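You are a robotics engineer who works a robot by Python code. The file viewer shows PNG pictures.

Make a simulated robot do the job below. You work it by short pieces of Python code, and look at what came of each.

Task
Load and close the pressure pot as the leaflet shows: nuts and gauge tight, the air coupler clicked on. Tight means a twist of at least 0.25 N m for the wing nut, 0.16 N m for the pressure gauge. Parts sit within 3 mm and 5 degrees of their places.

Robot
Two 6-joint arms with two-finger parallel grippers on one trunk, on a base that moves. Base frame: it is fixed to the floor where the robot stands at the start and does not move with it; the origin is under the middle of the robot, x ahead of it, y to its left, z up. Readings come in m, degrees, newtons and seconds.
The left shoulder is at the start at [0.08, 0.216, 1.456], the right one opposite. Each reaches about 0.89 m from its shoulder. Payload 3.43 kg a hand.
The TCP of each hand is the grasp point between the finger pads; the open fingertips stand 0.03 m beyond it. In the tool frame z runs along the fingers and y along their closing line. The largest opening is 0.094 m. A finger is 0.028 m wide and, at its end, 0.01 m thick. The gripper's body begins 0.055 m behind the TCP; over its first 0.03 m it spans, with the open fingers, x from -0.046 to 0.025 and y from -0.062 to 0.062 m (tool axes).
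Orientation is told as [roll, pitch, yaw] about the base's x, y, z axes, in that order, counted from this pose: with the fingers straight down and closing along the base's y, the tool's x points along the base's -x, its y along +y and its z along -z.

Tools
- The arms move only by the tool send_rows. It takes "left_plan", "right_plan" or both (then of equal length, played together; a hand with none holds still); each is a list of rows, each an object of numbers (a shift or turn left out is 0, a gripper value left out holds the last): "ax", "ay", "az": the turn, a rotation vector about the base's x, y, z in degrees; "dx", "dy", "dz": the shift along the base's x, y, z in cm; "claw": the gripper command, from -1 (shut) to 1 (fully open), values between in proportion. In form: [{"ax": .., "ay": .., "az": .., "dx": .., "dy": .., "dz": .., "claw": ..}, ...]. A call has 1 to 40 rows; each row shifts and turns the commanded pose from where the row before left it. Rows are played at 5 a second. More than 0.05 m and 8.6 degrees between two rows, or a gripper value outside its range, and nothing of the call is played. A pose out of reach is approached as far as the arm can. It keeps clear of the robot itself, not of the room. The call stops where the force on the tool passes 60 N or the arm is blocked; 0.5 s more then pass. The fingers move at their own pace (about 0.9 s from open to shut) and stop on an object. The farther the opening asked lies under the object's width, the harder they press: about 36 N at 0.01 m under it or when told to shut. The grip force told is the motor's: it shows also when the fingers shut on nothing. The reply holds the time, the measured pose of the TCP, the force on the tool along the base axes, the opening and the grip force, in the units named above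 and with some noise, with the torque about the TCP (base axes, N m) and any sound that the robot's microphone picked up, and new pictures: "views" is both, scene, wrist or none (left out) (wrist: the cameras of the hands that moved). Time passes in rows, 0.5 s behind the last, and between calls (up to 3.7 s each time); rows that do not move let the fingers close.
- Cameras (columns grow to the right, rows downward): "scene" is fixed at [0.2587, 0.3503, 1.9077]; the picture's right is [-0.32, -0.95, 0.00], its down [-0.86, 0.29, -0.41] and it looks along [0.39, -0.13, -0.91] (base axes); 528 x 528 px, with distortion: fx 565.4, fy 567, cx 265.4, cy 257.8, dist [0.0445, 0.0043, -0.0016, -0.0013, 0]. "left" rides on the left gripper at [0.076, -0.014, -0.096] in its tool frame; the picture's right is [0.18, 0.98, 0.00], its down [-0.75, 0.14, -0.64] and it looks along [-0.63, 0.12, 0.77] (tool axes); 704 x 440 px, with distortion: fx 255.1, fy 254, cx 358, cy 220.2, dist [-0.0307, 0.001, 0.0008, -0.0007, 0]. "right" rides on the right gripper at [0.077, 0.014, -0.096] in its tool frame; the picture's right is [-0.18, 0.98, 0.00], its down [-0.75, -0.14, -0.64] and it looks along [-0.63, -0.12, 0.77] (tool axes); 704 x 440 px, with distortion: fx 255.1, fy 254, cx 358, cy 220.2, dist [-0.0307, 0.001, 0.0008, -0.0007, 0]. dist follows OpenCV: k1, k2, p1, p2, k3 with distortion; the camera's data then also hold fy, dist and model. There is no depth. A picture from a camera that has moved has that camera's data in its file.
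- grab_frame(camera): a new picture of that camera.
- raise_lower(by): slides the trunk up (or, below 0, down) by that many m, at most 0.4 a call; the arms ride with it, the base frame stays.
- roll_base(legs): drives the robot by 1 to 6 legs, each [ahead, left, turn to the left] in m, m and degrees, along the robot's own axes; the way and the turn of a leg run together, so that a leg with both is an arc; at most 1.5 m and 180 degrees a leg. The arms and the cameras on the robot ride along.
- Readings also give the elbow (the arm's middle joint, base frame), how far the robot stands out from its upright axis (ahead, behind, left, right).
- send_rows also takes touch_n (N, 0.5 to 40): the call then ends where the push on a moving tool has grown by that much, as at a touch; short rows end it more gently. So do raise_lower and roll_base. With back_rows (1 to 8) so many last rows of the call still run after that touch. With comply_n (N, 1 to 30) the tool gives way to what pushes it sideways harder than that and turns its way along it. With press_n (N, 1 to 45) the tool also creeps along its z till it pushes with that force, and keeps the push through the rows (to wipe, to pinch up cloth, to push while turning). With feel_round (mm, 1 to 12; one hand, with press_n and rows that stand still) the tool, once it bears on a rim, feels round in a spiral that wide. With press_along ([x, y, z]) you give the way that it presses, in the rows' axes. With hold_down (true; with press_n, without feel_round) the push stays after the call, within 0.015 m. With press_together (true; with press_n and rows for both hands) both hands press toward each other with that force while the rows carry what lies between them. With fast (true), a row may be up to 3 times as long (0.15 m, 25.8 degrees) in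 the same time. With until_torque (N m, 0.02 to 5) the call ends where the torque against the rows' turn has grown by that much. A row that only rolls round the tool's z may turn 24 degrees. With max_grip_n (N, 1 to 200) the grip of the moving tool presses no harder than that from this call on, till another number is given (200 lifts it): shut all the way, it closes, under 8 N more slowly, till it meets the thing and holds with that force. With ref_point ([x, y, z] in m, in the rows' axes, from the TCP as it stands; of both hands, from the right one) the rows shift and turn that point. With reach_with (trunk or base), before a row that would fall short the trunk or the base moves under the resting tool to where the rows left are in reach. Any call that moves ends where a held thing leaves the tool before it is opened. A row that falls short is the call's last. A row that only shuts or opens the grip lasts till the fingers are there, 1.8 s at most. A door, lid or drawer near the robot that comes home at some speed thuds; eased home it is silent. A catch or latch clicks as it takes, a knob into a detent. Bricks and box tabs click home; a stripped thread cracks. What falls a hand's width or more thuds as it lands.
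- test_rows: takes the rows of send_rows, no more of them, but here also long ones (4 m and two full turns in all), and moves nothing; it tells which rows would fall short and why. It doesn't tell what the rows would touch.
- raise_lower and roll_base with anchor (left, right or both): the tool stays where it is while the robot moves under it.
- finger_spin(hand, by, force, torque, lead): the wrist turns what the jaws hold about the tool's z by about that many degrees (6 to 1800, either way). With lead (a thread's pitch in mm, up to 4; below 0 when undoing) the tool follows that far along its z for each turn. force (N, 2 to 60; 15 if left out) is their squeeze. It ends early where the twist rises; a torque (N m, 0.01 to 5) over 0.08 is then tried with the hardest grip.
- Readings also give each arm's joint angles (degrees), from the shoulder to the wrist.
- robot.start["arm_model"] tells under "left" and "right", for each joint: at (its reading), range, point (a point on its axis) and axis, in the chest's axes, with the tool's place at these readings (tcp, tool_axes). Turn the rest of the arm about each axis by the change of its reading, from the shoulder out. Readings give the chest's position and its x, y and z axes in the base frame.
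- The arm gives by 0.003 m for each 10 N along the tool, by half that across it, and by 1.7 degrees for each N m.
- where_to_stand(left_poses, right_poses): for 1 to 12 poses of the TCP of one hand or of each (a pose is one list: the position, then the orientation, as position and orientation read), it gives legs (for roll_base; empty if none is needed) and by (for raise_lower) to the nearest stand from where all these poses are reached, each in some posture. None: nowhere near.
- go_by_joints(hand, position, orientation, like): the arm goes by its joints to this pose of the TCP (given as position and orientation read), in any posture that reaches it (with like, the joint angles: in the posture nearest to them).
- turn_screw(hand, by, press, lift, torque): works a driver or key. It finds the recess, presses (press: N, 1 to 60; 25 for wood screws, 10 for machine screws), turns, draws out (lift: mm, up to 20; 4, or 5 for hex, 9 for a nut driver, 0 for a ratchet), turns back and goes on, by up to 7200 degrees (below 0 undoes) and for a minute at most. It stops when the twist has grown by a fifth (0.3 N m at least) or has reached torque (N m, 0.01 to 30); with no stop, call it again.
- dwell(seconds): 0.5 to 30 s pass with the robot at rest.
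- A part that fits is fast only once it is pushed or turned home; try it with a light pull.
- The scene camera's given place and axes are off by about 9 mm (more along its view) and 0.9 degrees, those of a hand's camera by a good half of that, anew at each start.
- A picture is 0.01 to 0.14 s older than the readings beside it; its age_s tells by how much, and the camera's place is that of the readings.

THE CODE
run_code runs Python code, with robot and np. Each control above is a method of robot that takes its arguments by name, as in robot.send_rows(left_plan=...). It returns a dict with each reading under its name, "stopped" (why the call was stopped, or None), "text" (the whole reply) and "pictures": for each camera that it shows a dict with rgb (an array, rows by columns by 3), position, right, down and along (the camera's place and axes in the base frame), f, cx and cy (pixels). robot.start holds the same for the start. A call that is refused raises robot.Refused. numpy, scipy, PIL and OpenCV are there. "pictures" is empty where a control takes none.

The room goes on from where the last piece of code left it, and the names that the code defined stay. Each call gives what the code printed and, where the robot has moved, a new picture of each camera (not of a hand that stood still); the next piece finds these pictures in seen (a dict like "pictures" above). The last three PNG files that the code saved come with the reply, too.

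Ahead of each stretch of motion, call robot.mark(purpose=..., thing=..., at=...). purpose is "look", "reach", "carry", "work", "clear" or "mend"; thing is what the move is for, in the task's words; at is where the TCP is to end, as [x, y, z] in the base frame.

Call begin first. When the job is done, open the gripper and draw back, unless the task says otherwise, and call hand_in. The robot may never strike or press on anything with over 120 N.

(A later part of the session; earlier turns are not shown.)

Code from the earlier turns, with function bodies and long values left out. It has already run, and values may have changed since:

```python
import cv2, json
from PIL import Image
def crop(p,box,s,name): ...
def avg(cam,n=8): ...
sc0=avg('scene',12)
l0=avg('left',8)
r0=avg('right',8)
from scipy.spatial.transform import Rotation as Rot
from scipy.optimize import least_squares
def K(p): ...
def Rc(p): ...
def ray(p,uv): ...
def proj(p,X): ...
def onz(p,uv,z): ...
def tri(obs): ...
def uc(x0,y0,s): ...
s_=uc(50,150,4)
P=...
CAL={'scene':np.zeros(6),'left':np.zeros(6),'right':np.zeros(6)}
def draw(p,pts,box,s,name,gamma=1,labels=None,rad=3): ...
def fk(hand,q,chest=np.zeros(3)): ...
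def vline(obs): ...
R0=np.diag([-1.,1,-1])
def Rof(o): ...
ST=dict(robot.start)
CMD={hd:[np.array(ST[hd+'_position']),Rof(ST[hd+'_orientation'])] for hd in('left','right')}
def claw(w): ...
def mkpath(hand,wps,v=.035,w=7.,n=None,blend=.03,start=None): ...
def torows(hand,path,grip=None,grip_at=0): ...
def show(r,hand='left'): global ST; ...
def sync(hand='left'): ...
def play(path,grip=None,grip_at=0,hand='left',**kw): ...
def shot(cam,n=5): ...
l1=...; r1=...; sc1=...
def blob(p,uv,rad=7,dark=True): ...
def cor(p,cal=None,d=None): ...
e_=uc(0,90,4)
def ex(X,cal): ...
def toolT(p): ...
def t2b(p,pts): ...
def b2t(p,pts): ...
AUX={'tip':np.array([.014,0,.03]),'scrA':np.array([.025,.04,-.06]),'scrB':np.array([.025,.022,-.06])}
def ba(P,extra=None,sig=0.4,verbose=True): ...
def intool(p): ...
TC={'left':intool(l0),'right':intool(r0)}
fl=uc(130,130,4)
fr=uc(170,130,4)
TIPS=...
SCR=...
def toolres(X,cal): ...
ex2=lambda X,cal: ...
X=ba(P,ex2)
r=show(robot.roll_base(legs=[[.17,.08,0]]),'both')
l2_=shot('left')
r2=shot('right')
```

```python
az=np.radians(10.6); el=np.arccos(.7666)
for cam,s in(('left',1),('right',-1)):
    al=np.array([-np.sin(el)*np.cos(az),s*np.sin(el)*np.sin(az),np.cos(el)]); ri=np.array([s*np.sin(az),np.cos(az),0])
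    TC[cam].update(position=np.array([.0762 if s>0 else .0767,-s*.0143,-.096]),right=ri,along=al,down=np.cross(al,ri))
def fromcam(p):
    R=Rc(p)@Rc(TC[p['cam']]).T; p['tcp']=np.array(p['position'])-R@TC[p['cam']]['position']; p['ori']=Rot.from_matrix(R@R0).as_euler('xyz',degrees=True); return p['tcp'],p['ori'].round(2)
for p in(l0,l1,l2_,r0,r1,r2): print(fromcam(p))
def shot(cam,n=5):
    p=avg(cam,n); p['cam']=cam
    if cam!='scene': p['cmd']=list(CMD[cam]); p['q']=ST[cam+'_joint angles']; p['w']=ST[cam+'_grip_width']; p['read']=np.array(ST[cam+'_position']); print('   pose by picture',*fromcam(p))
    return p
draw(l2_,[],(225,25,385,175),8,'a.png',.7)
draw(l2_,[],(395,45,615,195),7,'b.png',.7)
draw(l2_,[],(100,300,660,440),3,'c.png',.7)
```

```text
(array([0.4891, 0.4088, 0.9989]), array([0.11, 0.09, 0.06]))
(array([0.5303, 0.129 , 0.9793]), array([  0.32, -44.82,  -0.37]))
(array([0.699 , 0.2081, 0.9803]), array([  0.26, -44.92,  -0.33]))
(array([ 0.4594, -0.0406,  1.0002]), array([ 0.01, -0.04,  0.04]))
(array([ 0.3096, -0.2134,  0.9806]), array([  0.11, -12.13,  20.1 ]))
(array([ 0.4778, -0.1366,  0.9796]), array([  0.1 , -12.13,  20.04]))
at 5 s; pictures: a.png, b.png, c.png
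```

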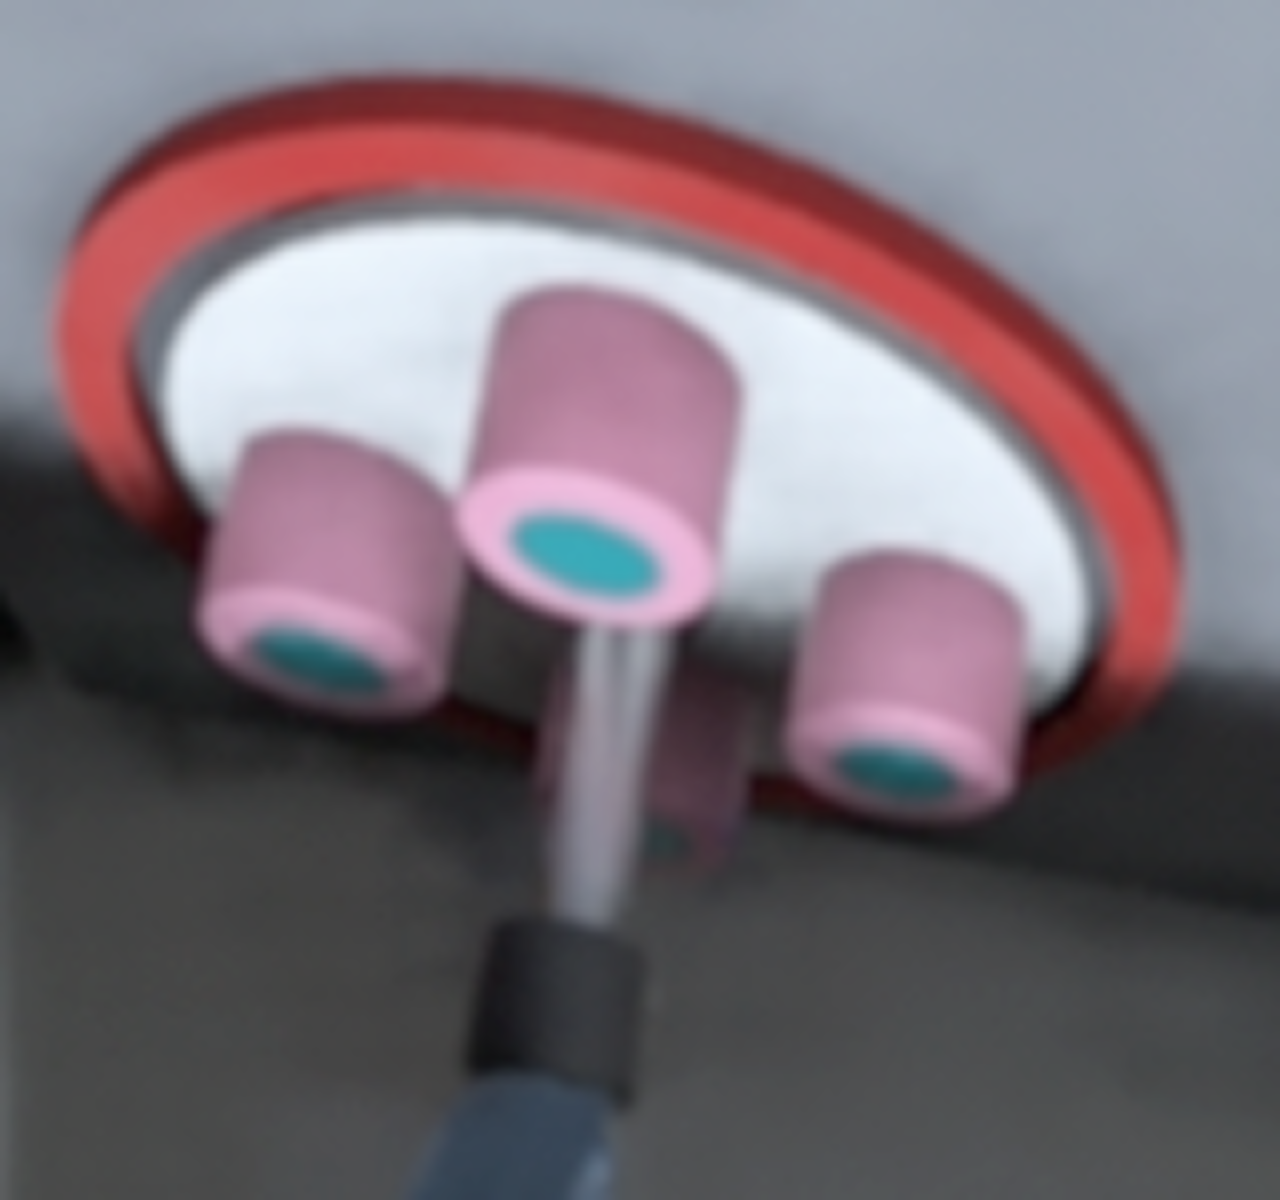

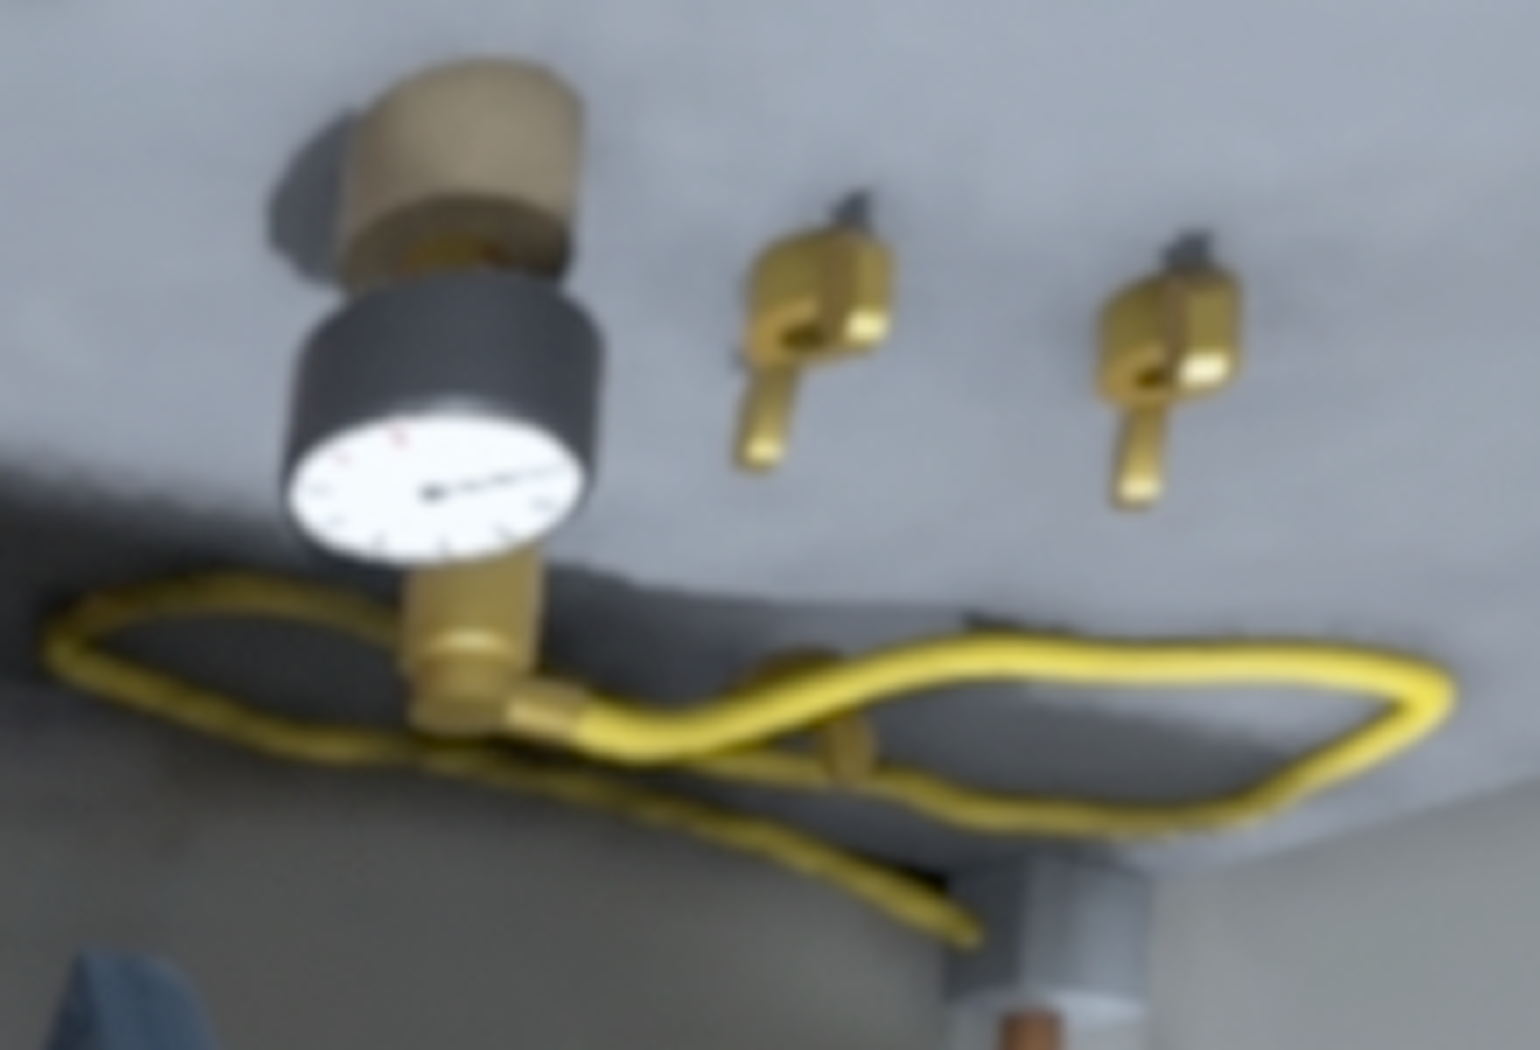

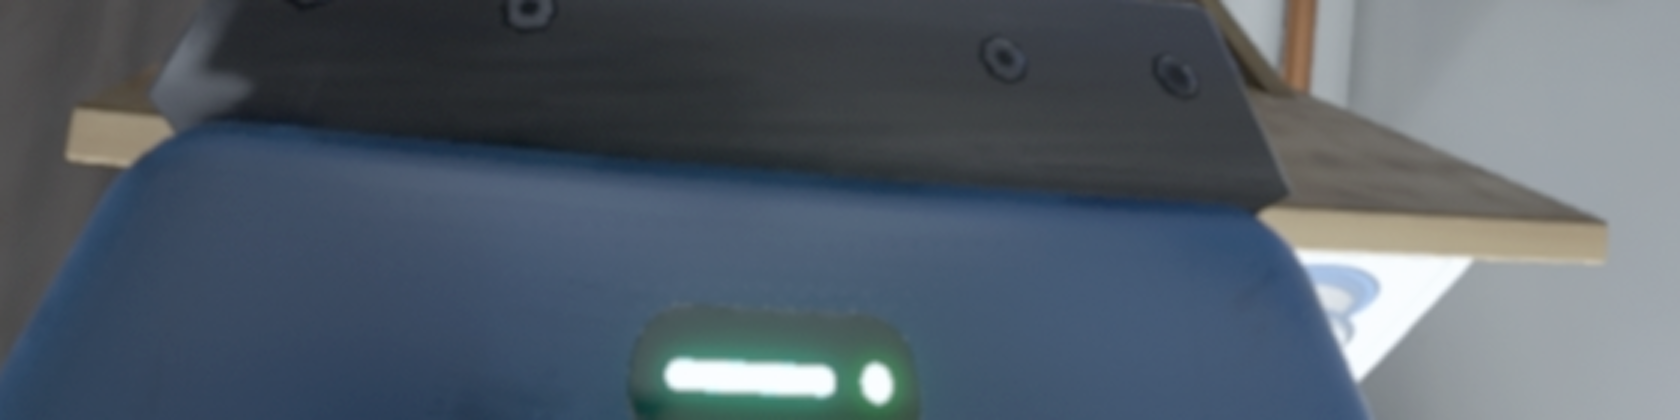

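```python
a_=uc(225,25,8); b_=uc(395,45,7); c_=uc(100,300,3)
P['moldN'].append((l2_,a_(587,555)));P['moldL'].append((l2_,a_(897,772)));P['moldR'].append((l2_,a_(318,659)))
P['gauge'].append((l2_,b_(432,492)))
P['nutB']=[(sc0,s_(558,429)),(l2_,b_(803,337))]; P['nutA']=[(sc0,s_(466,475)),(l2_,b_(1158,376))]
P['couptop']=[(sc0,s_(523,267)),(l2_,b_(463,712))]
P['shelfLbot'].append((l2_,c_(1607,221)));P['shelfLtop'].append((l2_,c_(1604,264)))
P['shelfRbot']=[(sc0,e_(1368,209)),(l2_,c_(74,107))];P['shelfRtop']=[(sc0,e_(1372,188)),(l2_,c_(66,160))]
X=ba(P,ex2); sc=cor(sc0)
from scipy.ndimage import map_coordinates,gaussian_filter1d
def circ(c,R,z,n=72,a0=0,a1=360):
    a=np.radians(np.linspace(a0,a1,n,endpoint=False)); return np.c_[c[0]+R*np.cos(a),c[1]+R*np.sin(a),np.full(n,z)]
def ortho(p,c,half,z,name=None,px=1000,gamma=.8,circles=(),pts=()):
    """top view of the plane z: up = +x, left = +y"""
    g=np.linspace(half,-half,px); xx,yy=np.meshgrid(c[0]+g,c[1]+g,indexing='ij')
    uv=proj(cor(p),np.c_[xx.ravel(),yy.ravel(),np.full(xx.size,z)]).astype(np.float32).reshape(px,px,2)
    im=cv2.remap((255*(p['rgb']/255.)**gamma).astype(np.uint8),uv[...,0],uv[...,1],cv2.INTER_CUBIC)
    k=(px-1)/2/half; T=lambda q:(int(round((c[1]+half-q[1])*k)),int(round((c[0]+half-q[0])*k)))
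    for cc,R in circles:
        for q in circ(cc,R,z,60): cv2.circle(im,T(q),1,(0,255,0),-1)
    for q in pts: cv2.drawMarker(im,T(q),(255,0,0),0,14,1)
    if name: Image.fromarray(im).save(name)
    return im
def oxy(c,half,u,v,px=1000): k=(px-1)/2/half; return np.array([c[0]+half-v/k,c[1]+half-u/k])
def edgefit(p,c,R,z,fun,sign,rng=.004,a0=0,a1=360,n=90,fixR=False,ret=False):
    g=fun(p['rgb'].astype(float)); q=cor(p); pts=[]; st=[]; rr=np.linspace(R-rng,R+rng,81)
    for a in np.radians(np.linspace(a0,a1,n)):
        W=np.c_[c[0]+rr*np.cos(a),c[1]+rr*np.sin(a),np.full(81,z)]; uv=proj(q,W)
        if uv.min()<1 or uv[:,0].max()>g.shape[1]-2 or uv[:,1].max()>g.shape[0]-2: continue
        d=sign*gaussian_filter1d(map_coordinates(g,[uv[:,1],uv[:,0]],order=1),5,order=1,mode='nearest'); i=d.argmax()
        if 3<i<77: pts.append(W[i]); st.append(d[i])
    pts=np.array(pts); pts=pts[np.array(st)>.3*np.median(st)]
    s=least_squares(lambda x:np.r_[np.hypot(pts[:,0]-x[0],pts[:,1]-x[1])-x[2],(x[2]-R)*(1000 if fixR else 0)],[c[0],c[1],R],loss='soft_l1',f_scale=.0002)
    if ret: return s.x,proj(q,pts)
    return s.x,len(pts),round(float(np.median(abs(s.fun))*1000),2)
red=lambda g:g[...,0]-g[...,1]; blue=lambda g:g[...,2]-g[...,0]; gray=lambda g:g.mean(2); gold=lambda g:g[...,0]-g[...,2]
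print('ring out',edgefit(sc1,(.887,.14),.087,.807,red,-1,a0=60,a1=300)); print('ring in',edgefit(sc1,(.887,.14),.076,.807,red,1,a0=60,a1=300))
print('ring out',edgefit(l2_,(.887,.14),.087,.807,red,-1,a0=90,a1=270)); print('ring in',edgefit(l2_,(.887,.14),.076,.807,red,1,a0=90,a1=270))
print('tray',edgefit(l2_,(.887,.14),.070,.806,gray,-1,a0=90,a1=270))
print('pot out',edgefit(sc1,(.604,.473),.115,.92,blue,-1)); print('pot in',edgefit(sc1,(.604,.473),.076,.917,blue,1)); print('recess',edgefit(sc1,(.604,.473),.090,.92,gray,1,a0=-20,a1=100))
print('lid',edgefit(sc0,(.621,.221),.115,.81,gray,-1))
```

```text
scene [-5.1548  4.6214 11.057 ] [ 0.4243 -0.7514  0.0272]
left [ 3.4057 -3.4564 -8.7539] [-0.2239  0.3448 -0.5349]
right [-5.5826 -0.7881  0.471 ] [0.1415 0.1736 0.0521]
  pic right [ 0.4594 -0.0406  1.0002] [ 0.1 -0.  -0.1] [ 0. -0. -0.]
  pic left [0.4891 0.4088 0.9989] [0.  0.  1.4] [-0.04 -0.1   0.04]
  pic left [0.5303 0.129  0.9793] [ 0.   0.6 -0.4] [-0.06 -0.02  0.14]
  pic left [0.699  0.2081 0.9803] [-0.1 -0.7 -0.5] [-0.05  0.09 -0.09]
{'tip': array([0.0136, 0.0008, 0.0289]), 'scrA': array([ 0.0225,  0.0401, -0.0637]), 'scrB': array([ 0.0224,  0.022 , -0.0636])}
holeNR [0.5547 0.1507 0.809 ] [(-0.0, 0.0), (-0.2, -0.2), (-0.0, -0.0)]
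holeNL [0.5509 0.2898 0.809 ] [(-0.1, -0.3), (0.0, -0.3), (0.2, 0.2), (-0.1, -0.1)]
holeFR [0.6938 0.1545 0.809 ] [(-0.1, 0.0), (-0.2, 0.0), (0.2, 0.1)]
holeFL [0.69   0.2936 0.809 ] [(0.1, 0.2), (0.0, -0.1), (0.0, 0.2)]
knob [0.6216 0.2219 0.845 ] [(0.1, 0.3), (-0.0, 0.2), (0.1, -0.0)]
nip [0.5669 0.2206 0.8345] [(0.2, 0.6), (-0.0, 0.3), (0.1, 0.0)]
port [0.6765 0.2238 0.8247] [(0.0, -0.1), (0.0, -0.1)]
nutR [0.5242 0.044  0.8115] [(-0.2, -0.3), (-0.0, -0.2), (-0.0, -0.0)]
cornerR [0.4536 0.0156 0.7996] [(0.4, 0.2), (0.2, 0.1)]
cornerL [0.4554 0.6221 0.7998] [(-0.4, -0.2), (-0.2, -0.2)]
gauge [0.7895 0.3039 0.853 ] [(-0.1, -0.0), (0.0, 0.1), (0.0, 0.3), (-0.0, -0.2)]
studNLbase [0.5352 0.5441 0.9188] [(-0.2, -0.5), (-0.1, 0.3)]
studNLtop [0.5352 0.5441 0.9528] [(0.7, 0.2), (0.4, 0.1)]
shelfLbot [0.7906 0.533  1.0853] [(-0.0, -0.0), (-0.1, -0.1), (0.0, 0.0)]
shelfLtop [0.7909 0.5332 1.1   ] [(-0.2, 0.6), (-0.2, 0.1), (-0.2, 0.0)]
trayknobtop [0.8894 0.1425 0.8961] [(0.1, -0.1), (0.1, -0.0)]
moldN [0.8433 0.1432 0.8341] [(-0.0, 0.0), (-0.1, 0.1), (0.1, -0.1)]
moldL [0.8892 0.189  0.8349] [(-0.1, 0.0), (0.1, 0.0), (-0.1, -0.0)]
moldR [0.8893 0.0962 0.8343] [(0.0, 0.1), (0.0, -0.2), (-0.0, 0.2)]
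studFRtop [0.674  0.4045 0.9529] [(0.1, 0.2), (0.2, 0.1)]
studFRbase [0.6739 0.4044 0.9189] [(-0.5, -0.3), (0.1, -0.5)]
studFLtop [0.6744 0.5436 0.9529] [(0.4, 0.1), (-0.0, -0.2)]
studFLbase [0.6744 0.5436 0.9188] [(-0.3, -0.2), (0.1, 0.0)]
studNRtop [0.5348 0.4049 0.9529] [(0.3, 0.4), (-0.1, 0.1)]
studNRbase [0.5348 0.4049 0.9188] [(-0.1, -0.5), (-0.1, -0.3)]
nutB [0.796  0.364  0.8113] [(0.0, -0.1), (0.0, -0.0)]
nutA [0.7863 0.4164 0.8105] [(0.1, -0.3), (0.1, -0.1)]
couptop [0.8782 0.3576 0.8413] [(-0.2, 0.3), (-0.2, 0.0)]
shelfRbot [0.7888 0.0537 1.086 ] [(0.1, 0.0), (0.0, 0.0)]
shelfRtop [0.7896 0.0536 1.0999] [(-0.1, -0.0), (-0.0, -0.0)]
ring out (array([0.8868, 0.1429, 0.0872]), 77, 0.27)
ring in (array([0.8874, 0.1424, 0.0769]), 73, 0.3)
ring out (array([0.8872, 0.1431, 0.0874]), 90, 0.22)
ring in (array([0.8864, 0.1427, 0.0765]), 90, 0.13)
tray (array([0.889 , 0.1424, 0.072 ]), 90, 0.2)
pot out (array([0.6043, 0.4738, 0.1127]), 89, 0.15)
pot in (array([0.6056, 0.4747, 0.0753]), 90, 0.14)
recess (array([0.6045, 0.4744, 0.0892]), 90, 0.23)
lid (array([0.6218, 0.2219, 0.1124]), 86, 0.21)
at 5 s; pictures: none, as the robot has not moved
```

```python
def boxp(x,y,z,st=.008):
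    g=[np.linspace(a,b,max(2,int(np.ceil(abs(b-a)/st))+1)) for a,b in(x,y,z)]; G=np.stack(np.meshgrid(*g,indexing='ij'),-1); m=np.ones(G.shape[:3],bool); m[1:-1,1:-1,1:-1]=False; return G[m]
def sph(c,r,n=300):
    i=np.arange(n)+.5; ph=np.arccos(1-2*i/n); th=np.pi*(1+5**.5)*i; return np.array(c)+r*np.c_[np.cos(th)*np.sin(ph),np.sin(th)*np.sin(ph),np.cos(ph)]
def handpts(w,st=.008):
    H={}; h=w/2; tc=TC['left']
    H['finger']=np.vstack([boxp((-.014,.014),(s*h,s*(h+.01)),(.005,.03),.005) for s in(-1,1)]+[boxp((-.018,.018),(s*h,s*(h+.02)),(-.055,.005),st) for s in(-1,1)])
    H['rail']=boxp((-.025,.025),(-max(.048,h+.015),max(.048,h+.015)),(-.078,-.055),st)
    H['body']=np.vstack([boxp((-.032,.032),(-.045,.045),(-.125,-.078),st),boxp((-.052,-.03),(-.025,.025),(-.125,-.075),st)])
    H['flange']=np.vstack([circ((0,0),.039,z,24) for z in(-.128,-.14,-.15,-.17)])
    H['ball']=sph((0,0,-.205),.041)
    H['cam']=np.vstack([boxp((-.017,.017),(-.015,.015),(-.03,0),st)@Rc(tc).T+tc['position']]+[sph(np.array([.085,-.016,-.11])*t+np.array([.035,-.006,-.135])*(1-t),.008,12) for t in np.linspace(0,1,6)])
    return H
def over(p,ph,box,s,name):
    H=handpts(ph['w'],1); pts=np.vstack([H[k] for k in('rail','body','flange')]+[H['cam'][:8]]); W=t2b(ph,pts)
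    c=t2b(ph,[0,0,-.205])[0]; d=c-cor(p)['position']; d/=np.linalg.norm(d); u=np.cross(d,[1,0,0]);u/=np.linalg.norm(u);v=np.cross(d,u)
    W=np.vstack([W]+[c+.041*(u*np.cos(a)+v*np.sin(a)) for a in np.linspace(0,6.28,40)])
    draw(p,W,box,s,name,.6,rad=2)
over(sc1,l1,(305,275,455,425),7,'a.png'); over(sc0,l0,(130,295,280,445),7,'b.png'); over(r2,l2_,(580,270,704,440),7,'c.png')
```

```text
at 5 s; pictures: a.png, b.png, c.png
```

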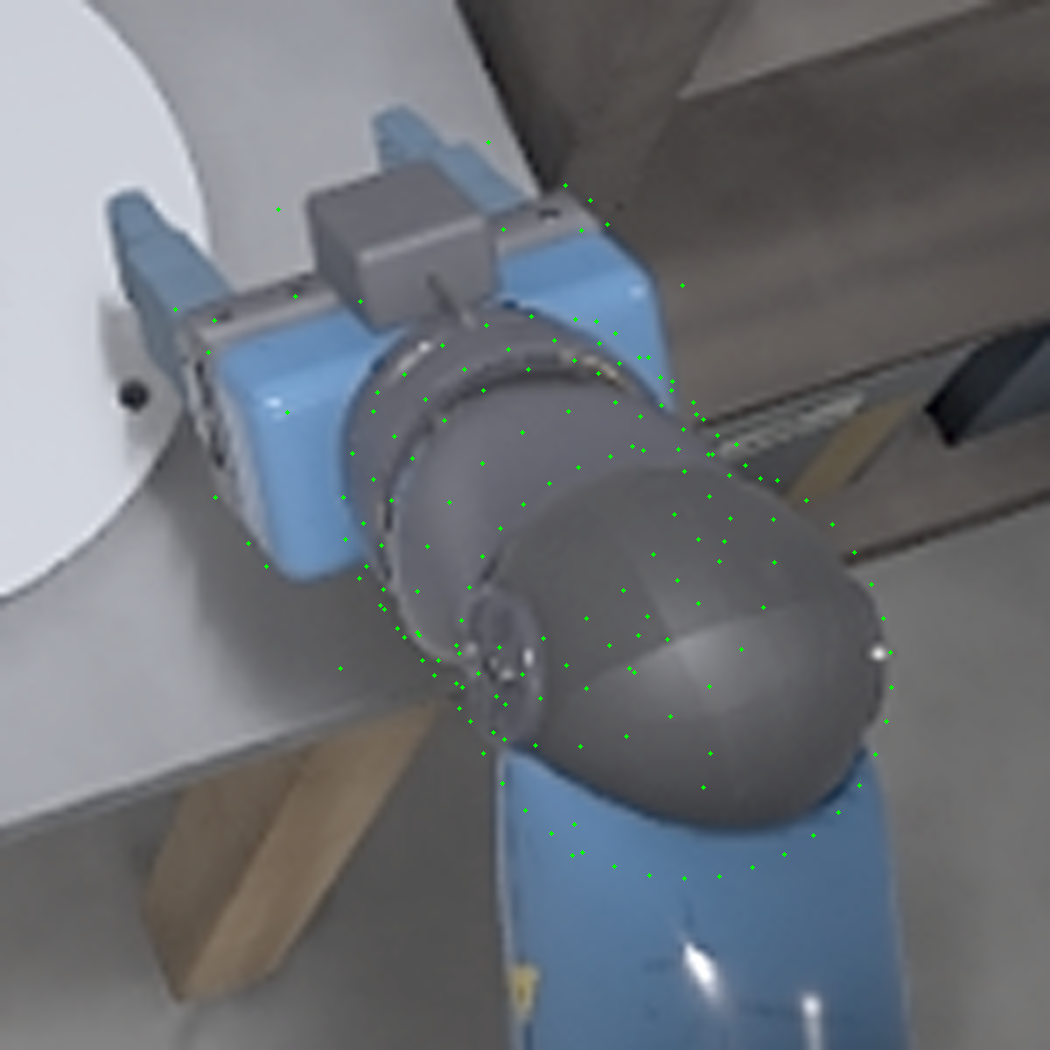

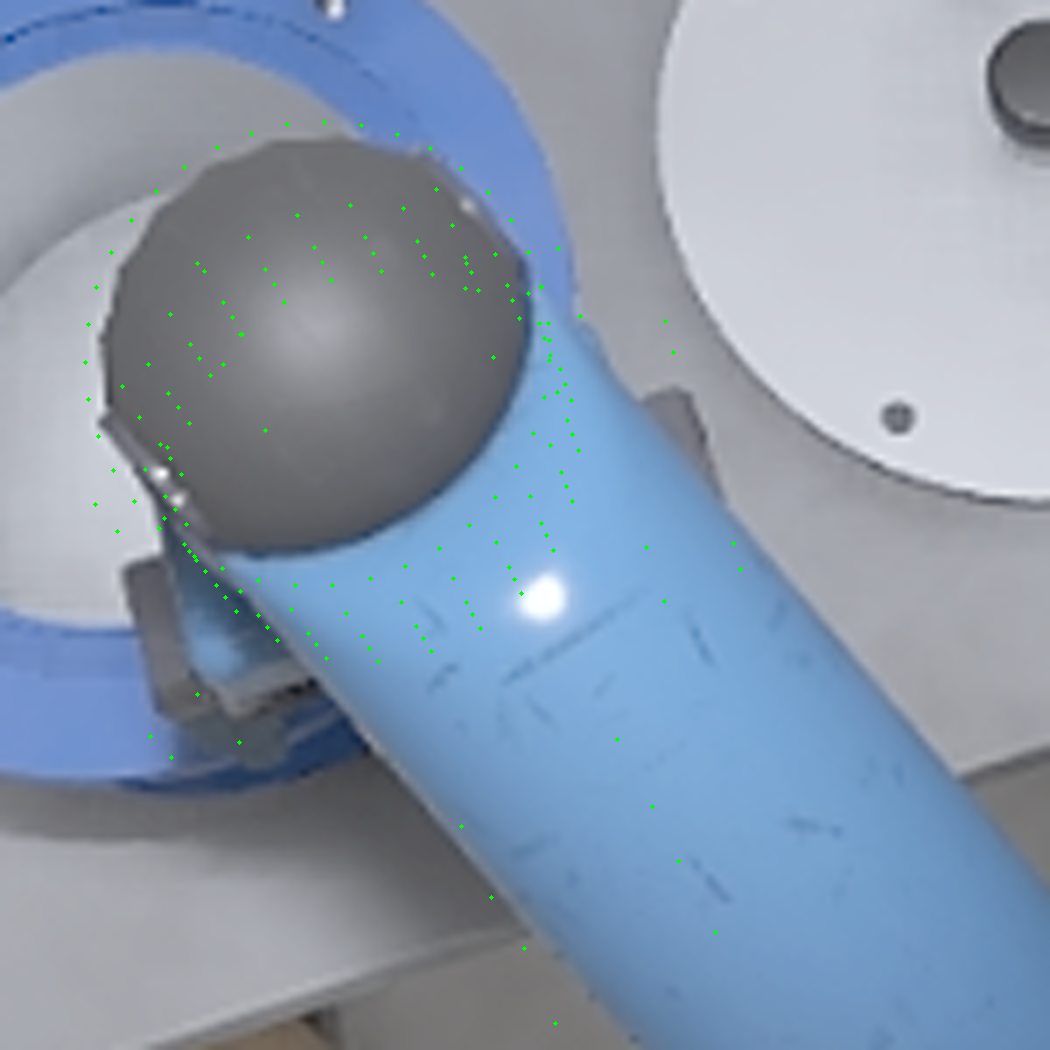

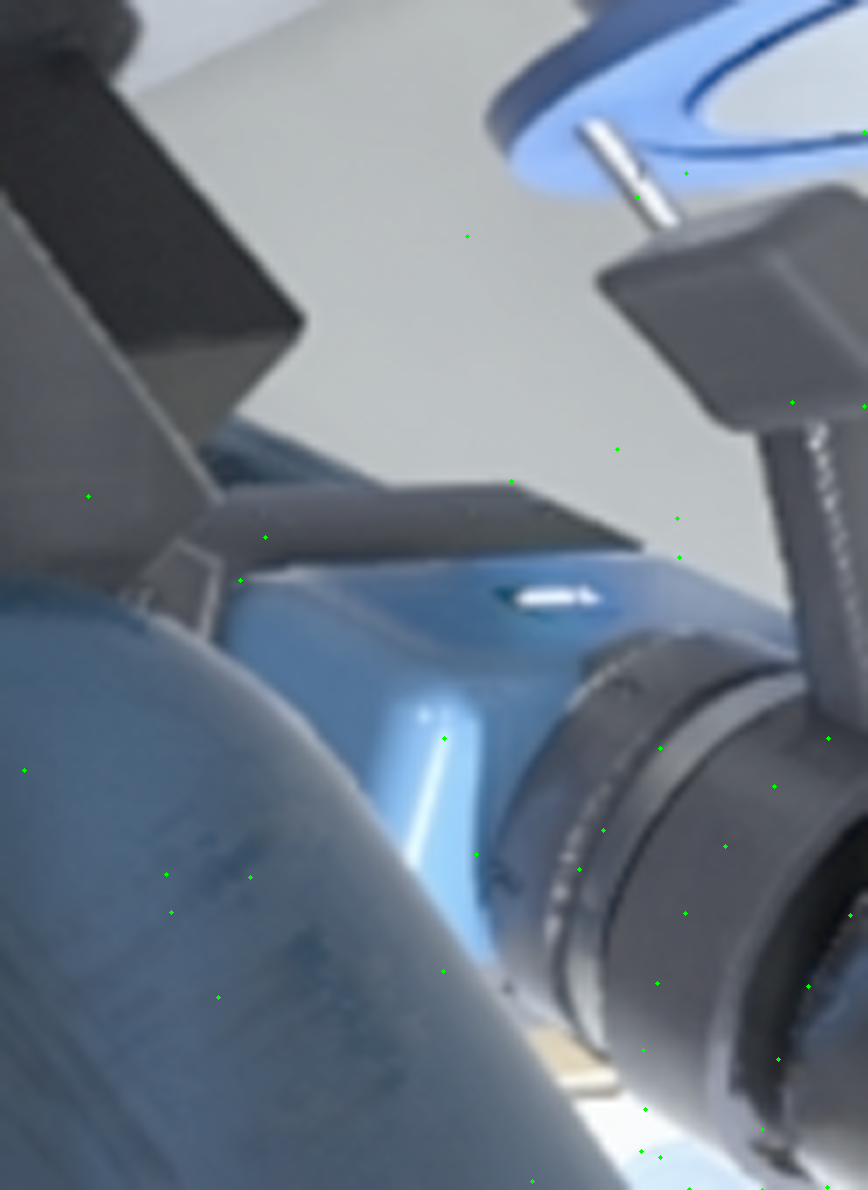

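```python
_hp=handpts
import functools
@functools.lru_cache(50)
def handpts(w,st=.008):
    H=_hp(w,st); H['body']=np.vstack([boxp((-.03,.03),(-.046,.046),(-.125,-.078),st),boxp((-.048,-.025),(-.02,.02),(-.115,-.056),st)]); return H
def sbox(lo,hi):
    c=(np.array(lo)+hi)/2; e=(np.array(hi)-lo)/2
    def f(p): q=abs(p-c)-e; return np.linalg.norm(np.maximum(q,0),axis=1)+np.minimum(q.max(1),0)
    return f
def scyl(c,r,z0,z1,ri=None):
    def f(p):
        d=np.hypot(p[:,0]-c[0],p[:,1]-c[1]); q=np.c_[d-r if ri is None else abs(d-(r+ri)/2)-(r-ri)/2,abs(p[:,2]-(z0+z1)/2)-(z1-z0)/2]
        return np.linalg.norm(np.maximum(q,0),axis=1)+np.minimum(q.max(1),0)
    return f
ZT=.799; POT=np.array([.6046,.4743]); LID=np.array([.622,.222])
ENV={'table':sbox([.453,.015,.77],[1.06,.622,ZT]),'shelf':sbox([.788,.052,1.085],[1.06,.534,1.101]),'leaflet':sbox([.81,.07,1.1],[1.06,.52,1.5]),'cab':sbox([.58,-1,0],[1.06,.005,2]),'wall':sbox([-1,.632,0],[2,1,2]),
 'flange':scyl(POT,.113,.908,.919,.075),'potbody':scyl(POT,.083,ZT,.91,.075),'potfoot':scyl(POT,.1,ZT,.806),'lid':scyl(LID,.113,ZT,.809),'lidknob':scyl(LID,.018,.8,.845),'port':scyl(X['port'],.012,.8,.825),'nip':scyl(X['nip'],.008,.8,.835),
 'gauge':scyl(X['gauge'],.022,.8,.854),'coupler':scyl(X['couptop'],.013,.8,.842)}
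for k in('NR','NL','FL','FR'): ENV['stud'+k]=scyl(X['stud'+k+'top'],.004,.91,.953)
def ik(p,r,q0,chest):
    Rt=r.as_matrix()@R0; idx=[0,1,3,4,5,6]
    def f(x):
        q=np.zeros(7);q[idx]=x; pts,T=fk('left',q,chest); return np.r_[(pts[7]-p)*1000,Rot.from_matrix(T@Rt.T).as_rotvec()*200]
    s=least_squares(f,np.array(q0)[idx],max_nfev=30); q=np.zeros(7);q[idx]=s.x; return q,np.linalg.norm(s.fun)
def check(path,w,held=None,skip=(),cz=None,q0=None,top=5):
    chest=np.array(ST['chest position']); 
    if cz: chest[2]=cz
    q=q0 if q0 is not None else ST['left_joint angles']; best={}; Q=[]; err=0; H=dict(handpts(round(w,4)))
    if held is not None: H['held']=held
    for i,(p,r) in enumerate(path):
        q,e=ik(p,r,q,chest); Q.append(q); err=max(err,e); pts,T=fk('left',q,chest); Rt=r.as_matrix()@R0
        W={k:(v@Rt.T+p,0) for k,v in H.items()}
        t=np.linspace(0,1,14)[:,None]; W['forearm']=(pts[5]+(pts[4]-pts[5])*t*1.2,.04+.008*t[:,0]); W['elbow']=(pts[3:4],.07)
        for k,(v,rad) in W.items():
            for n,f in ENV.items():
                if n in skip or (k,n) in skip: continue
                d=(f(v)-rad).min()
                if d<best.get((k,n),(9,))[0]: best[k,n]=(d,i)
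    Q=np.array(Q)
    print(len(path),'rows; ik err %.1f;'%err,'q min',Q.min(0).round(0),'max',Q.max(0).round(0)); print('   ',', '.join('%s-%s %.0f@%d'%(k[0],k[1],v[0]*1000,v[1]) for k,v in sorted(best.items(),key=lambda kv:kv[1][0])[:top]))
    return q
def tz(o): return (o if isinstance(o,Rot) else Rof(o)).apply([0,0,-1.])
KN=np.array([.8892,.1425,.883]); o1=[0,-45,0]
g1=KN-.010*tz(o1)
p1=mkpath('left',[(g1-.09*tz(o1)-[.02,0,.02],o1),(g1-.045*tz(o1),o1)]); q=check(p1,.06)
p2=mkpath('left',[(g1,o1)],start=p1[-1]); q=check(p2,.06)
KN2=np.array([.795,.110,.883]); p3=mkpath('left',[(KN2-.010*tz(o1),o1)],start=p2[-1]); q=check(p3,.024)
o2=[0,-20,0]; g2=KN2-.012*tz(o2); p4=mkpath('left',[(g2,o2)],start=p3[-1]); q=check(p4,.04)
trayp=np.vstack([circ(KN2,.072,z,60) for z in(ZT,.805)]+[circ(KN2,.063,.835,30)]); trayp=(trayp-g2)@(Rof(o2).as_matrix()@R0)
gp=np.r_[POT,.883]-.012*tz(o2)
p5=mkpath('left',[(g2+[0,0,.04],o2),(g2+[-.07,.03,.10],o2),([.64,.27,gp[2]+.175],o2),(gp+[0,0,.175],o2)],start=p4[-1]); q=check(p5[1:],.024,trayp,top=8)
p6=mkpath('left',[(gp+[0,0,.007],o2)],start=p5[-1]); q=check(p6,.04,trayp,top=8)
```

```text
7 rows; ik err 0.0; q min [-20.  -4.   0.  63. -19. -59.  18.] max [-16.  22.   0. 106. -13. -43.  27.]
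    flange-shelf 34@6, ball-shelf 44@6, forearm-shelf 45@6, body-shelf 45@5, flange-leaflet 59@6
3 rows; ik err 0.0; q min [-18.  24.   0.  42. -23. -40.  28.] max [-17.  31.   0.  58. -20. -31.  33.]
    ball-shelf 30@2, forearm-shelf 31@2, flange-shelf 32@0, body-shelf 56@0, ball-leaflet 57@2
5 rows; ik err 0.0; q min [-25.  14.   0.  46. -26. -43.  32.] max [-18.  28.   0.  68. -23. -33.  37.]
    ball-shelf 39@0, forearm-shelf 40@0, flange-shelf 48@0, rail-cab 57@4, body-cab 59@4
6 rows; ik err 0.0; q min [-24.  15.   0.  60. -23. -67.  23.] max [-21.  26.   0.  68.  -8. -46.  35.]
    flange-shelf 26@5, ball-shelf 27@5, forearm-shelf 27@5, ball-leaflet 49@5, forearm-leaflet 50@5
16 rows; ik err 0.0; q min [ -21.    1.    0.   70.   -7. -110.  -27.] max [ 33.  24.   0. 128.  11. -75.  22.]
    flange-shelf 16@0, body-shelf 16@1, held-studFR 21@13, held-studNR 22@13, held-studNL 31@15, held-studFL 31@15, held-lid 31@0, ball-shelf 35@0
7 rows; ik err 0.0; q min [  33.   -3.    0.  100.   11. -108.  -33.] max [ 33.   3.   0. 122.  11. -80. -28.]
    held-potfoot 0@6, held-flange 3@2, held-potbody 3@2, held-table 7@6, held-studNL 23@1, held-studFL 23@1, held-studNR 23@1, held-studFR 23@1
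at 5 s; pictures: none, as the robot has not moved
```

```python
robot.mark(purpose='reach',thing='mould tray',at=g1.tolist())
play(p1); l3=shot('left')
draw(l3,np.vstack([circ(KN,.012,z,24) for z in(.870,.896)]),(220,0,480,260),4,'a.png',.6,rad=1)
```

```text
t: 6.5 | left_position: [0.8494, 0.1439, 0.9214] | left_orientation: [0.1, -44.9, -0.3] | left_ft_force: [-0.7, -1.2, 0.0] | left_wrist_torque: [0.04, -0.04, -0.01] | left_grip_width: 0.0598 | left_finger_force: 0.1 | left_joint angles: [-18.2, 21.4, 0.0, 63.3, -18.8, -43.0, 26.9] | left joints allow a turn about the tool's z of: [200.0, -140.0] | chest position: [0.1703, 0.0797, 1.4565]  
   off cmd mm [-0.9091  1.4    -0.4909] deg [ 0.07  0.1  -0.23]
   pose by picture [0.849  0.1433 0.922 ] [  0.14 -44.69  -0.28]
at 7 s; pictures: scene, left, a.png
```

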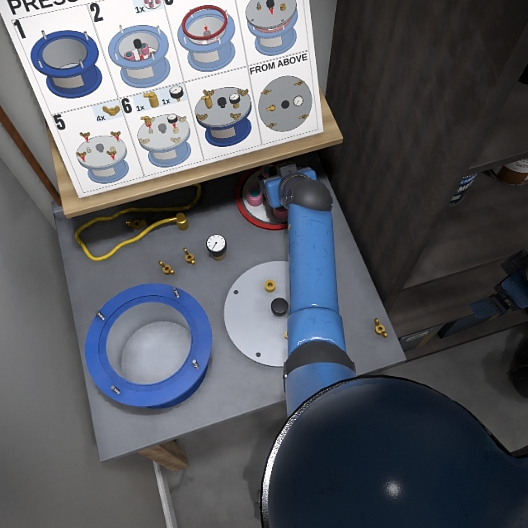

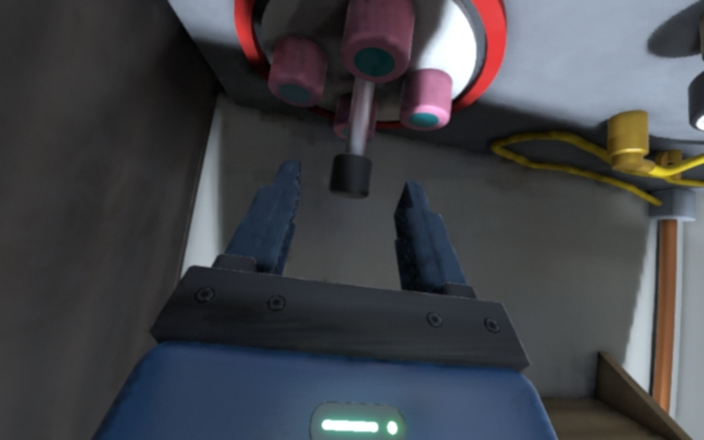

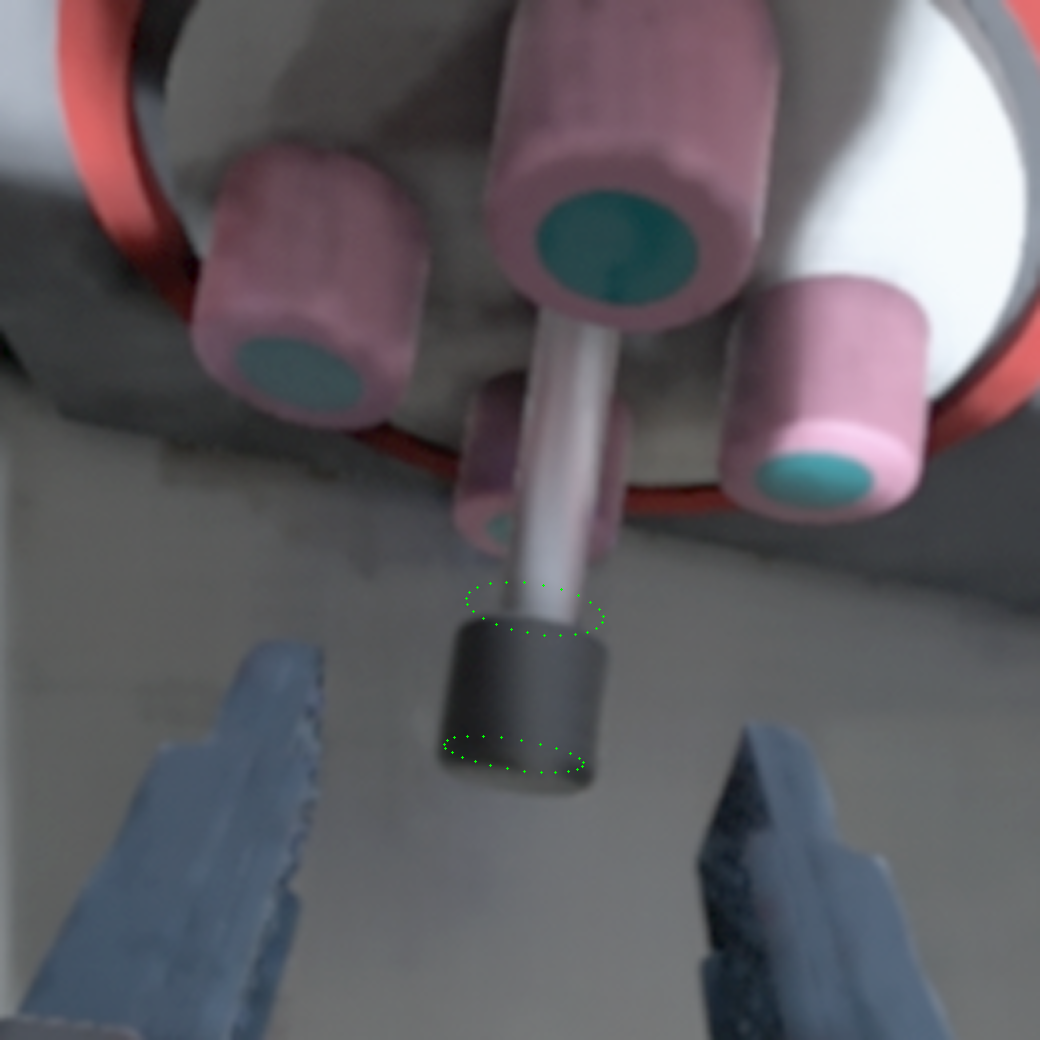

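```python
a_=uc(220,0,4)
P['moldN'].append((l3,a_(616,250)));P['moldL'].append((l3,a_(814,480)));P['moldR'].append((l3,a_(300,374)))
CMD['left'][0]=CMD['left'][0]+[-.001,.001,0]; CMD['left'][1]=Rot.from_rotvec(np.radians([.1,.15,-.2]))*CMD['left'][1]
KN[2]=.887; KN2=np.array([.797,.110,.887]); g1=KN-.010*tz(o1)
play(mkpath('left',[(g1,o1)],v=.025))
def grip(w,**kw): return show(robot.send_rows(left_plan=[{'claw':claw(w)}],**kw))
grip(0)
l4=shot('left')
```

```text
t: 8.4 | left_position: [0.8824, 0.1423, 0.8924] | left_orientation: [-0.2, -45.4, 0.4] | left_ft_force: [0.2, -0.3, -0.5] | left_wrist_torque: [-0.03, 0.02, 0.04] | left_grip_width: 0.0598 | left_finger_force: 0.0 | left_joint angles: [-17.4, 30.5, 0.0, 43.1, -24.0, -31.9, 33.4] | left joints allow a turn about the tool's z of: [200.0, -140.0] | chest position: [0.1707, 0.0798, 1.4565]  
   off cmd mm [ 0.2711 -0.2    -1.6711] deg [-0.14 -0.4   0.26]
t: 9.3 | left_position: [0.8828, 0.1423, 0.8949] | left_orientation: [-0.2, -45.4, 0.4] | left_ft_force: [-0.1, 0.8, 3.7] | left_mean force: [-0.09, 0.09, 1.03] | left_wrist_torque: [-0.06, -0.03, -0.01] | left_grip_width: 0.027 | left_finger_force: 36.2 | left_joint angles: [-17.3, 30.5, 0.0, 43.3, -23.7, -32.1, 33.1] | left joints allow a turn about the tool's z of: [200.0, -140.0] | chest position: [0.17, 0.0798, 1.4565]  
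   pose by picture [0.8817 0.1417 0.8938] [ -0.1  -45.31   0.43]
at 9 s; pictures: scene, left
```

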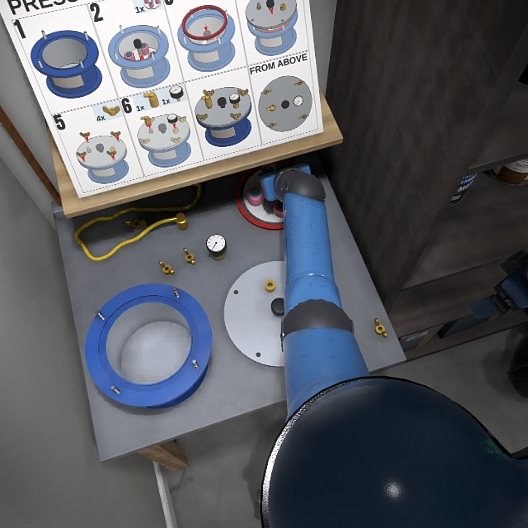

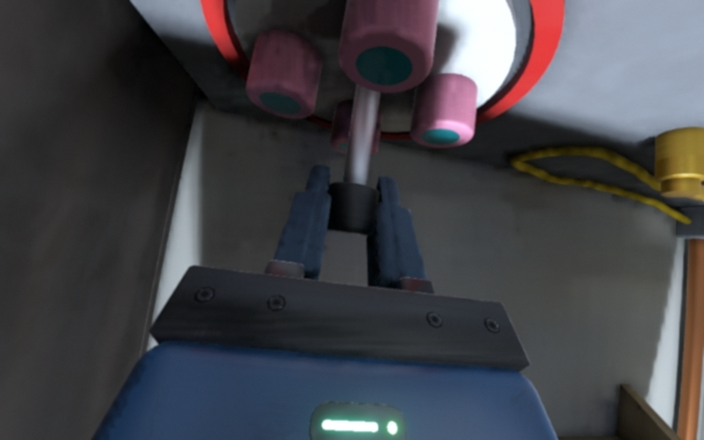

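```python
t=KN2-.010*tz(o1)+[0,0,.001]
robot.mark(purpose='carry',thing='mould tray',at=t.tolist())
play(mkpath('left',[(g1+[-.005,-.002,.001],o1),(t,o1)],v=.016,blend=.003))
l5=shot('left')
```

```text
t: 11.7 | left_position: [0.79, 0.1098, 0.8955] | left_orientation: [-0.3, -45.5, 0.5] | left_ft_force: [-0.1, 0.6, 1.0] | left_wrist_torque: [0.02, -0.14, 0.05] | left_grip_width: 0.027 | left_finger_force: 36.0 | left_joint angles: [-25.1, 14.2, 0.0, 68.9, -26.2, -43.6, 38.1] | left joints allow a turn about the tool's z of: [210.0, -130.0] | chest position: [0.1704, 0.0798, 1.4565]  
   off cmd mm [ 0.0711 -0.2     0.4289] deg [-0.21 -0.5   0.29]
   pose by picture [0.7896 0.1103 0.895 ] [ -0.16 -45.42   0.45]
at 12 s; pictures: scene, left
```

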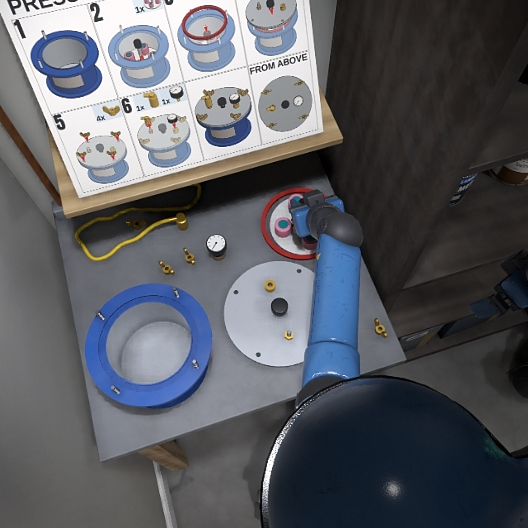

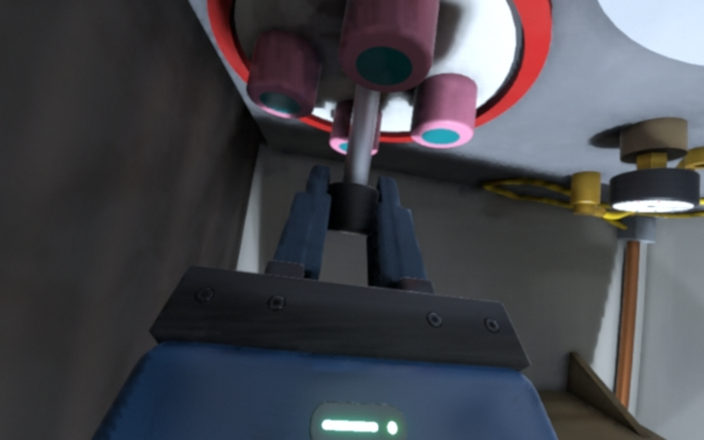

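```python
g2=KN2-.012*tz(o2)
robot.mark(purpose='reach',thing='mould tray',at=g2.tolist())
grip(.04)
p4=mkpath('left',[(g2,o2)]); check(p4,.04)
play(p4); grip(0)
l6=shot('left')
print('tray',edgefit(l6,KN2,.072,.805,gray,-1,a0=60,a1=200))
ortho(l6,KN2,.11,.805,'a.png',circles=[(KN2,.072)],gamma=.6)
```

```text
t: 12.8 | left_position: [0.7911, 0.11, 0.8942] | left_orientation: [0.1, -44.9, 0.3] | left_ft_force: [0.4, 0.6, -0.3] | left_mean force: [-0.24, 0.25, 0.59] | left_wrist_torque: [0.02, 0.0, 0.0] | left_grip_width: 0.0405 | left_finger_force: 0.2 | left_joint angles: [-25.1, 14.5, 0.0, 68.5, -25.9, -44.0, 37.8] | left joints allow a turn about the tool's z of: [210.0, -130.0] | chest position: [0.1703, 0.0798, 1.4565]  
6 rows; ik err 0.0; q min [-25.  15.   0.  60. -23. -68.  23.] max [-21.  26.   0.  69.  -8. -46.  35.]
    flange-shelf 21@5, ball-shelf 25@5, forearm-shelf 25@5, ball-leaflet 47@5, forearm-leaflet 48@5
t: 14.2 | left_position: [0.7949, 0.1104, 0.898] | left_orientation: [-0.2, -20.2, 0.1] | left_ft_force: [-0.1, -0.5, 0.0] | left_wrist_torque: [0.0, 0.02, -0.01] | left_grip_width: 0.0405 | left_finger_force: 0.0 | left_joint angles: [-21.1, 26.2, 0.0, 60.0, -7.6, -67.4, 23.0] | left joints allow a turn about the tool's z of: [190.0, -150.0] | chest position: [0.1708, 0.0797, 1.4565]  
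   off cmd mm [ 2.0042  0.4    -0.2763] deg [-0.19 -0.2   0.03]
t: 14.9 | left_position: [0.7949, 0.1107, 0.8966] | left_orientation: [-0.2, -20.1, 0.1] | left_ft_force: [0.4, -0.3, -0.2] | left_mean force: [-0.02, -0.12, 0.11] | left_wrist_torque: [0.02, 0.03, -0.03] | left_grip_width: 0.027 | left_finger_force: 36.4 | left_joint angles: [-21.2, 26.3, 0.0, 59.9, -7.6, -67.5, 23.0] | left joints allow a turn about the tool's z of: [190.0, -150.0] | chest position: [0.1704, 0.0796, 1.4565]  
   pose by picture [0.7945 0.1087 0.8983] [ -0.08 -20.14   0.04]
tray (array([0.8   , 0.1086, 0.0744]), 51, 0.05)
at 15 s; pictures: scene, left, a.png
```

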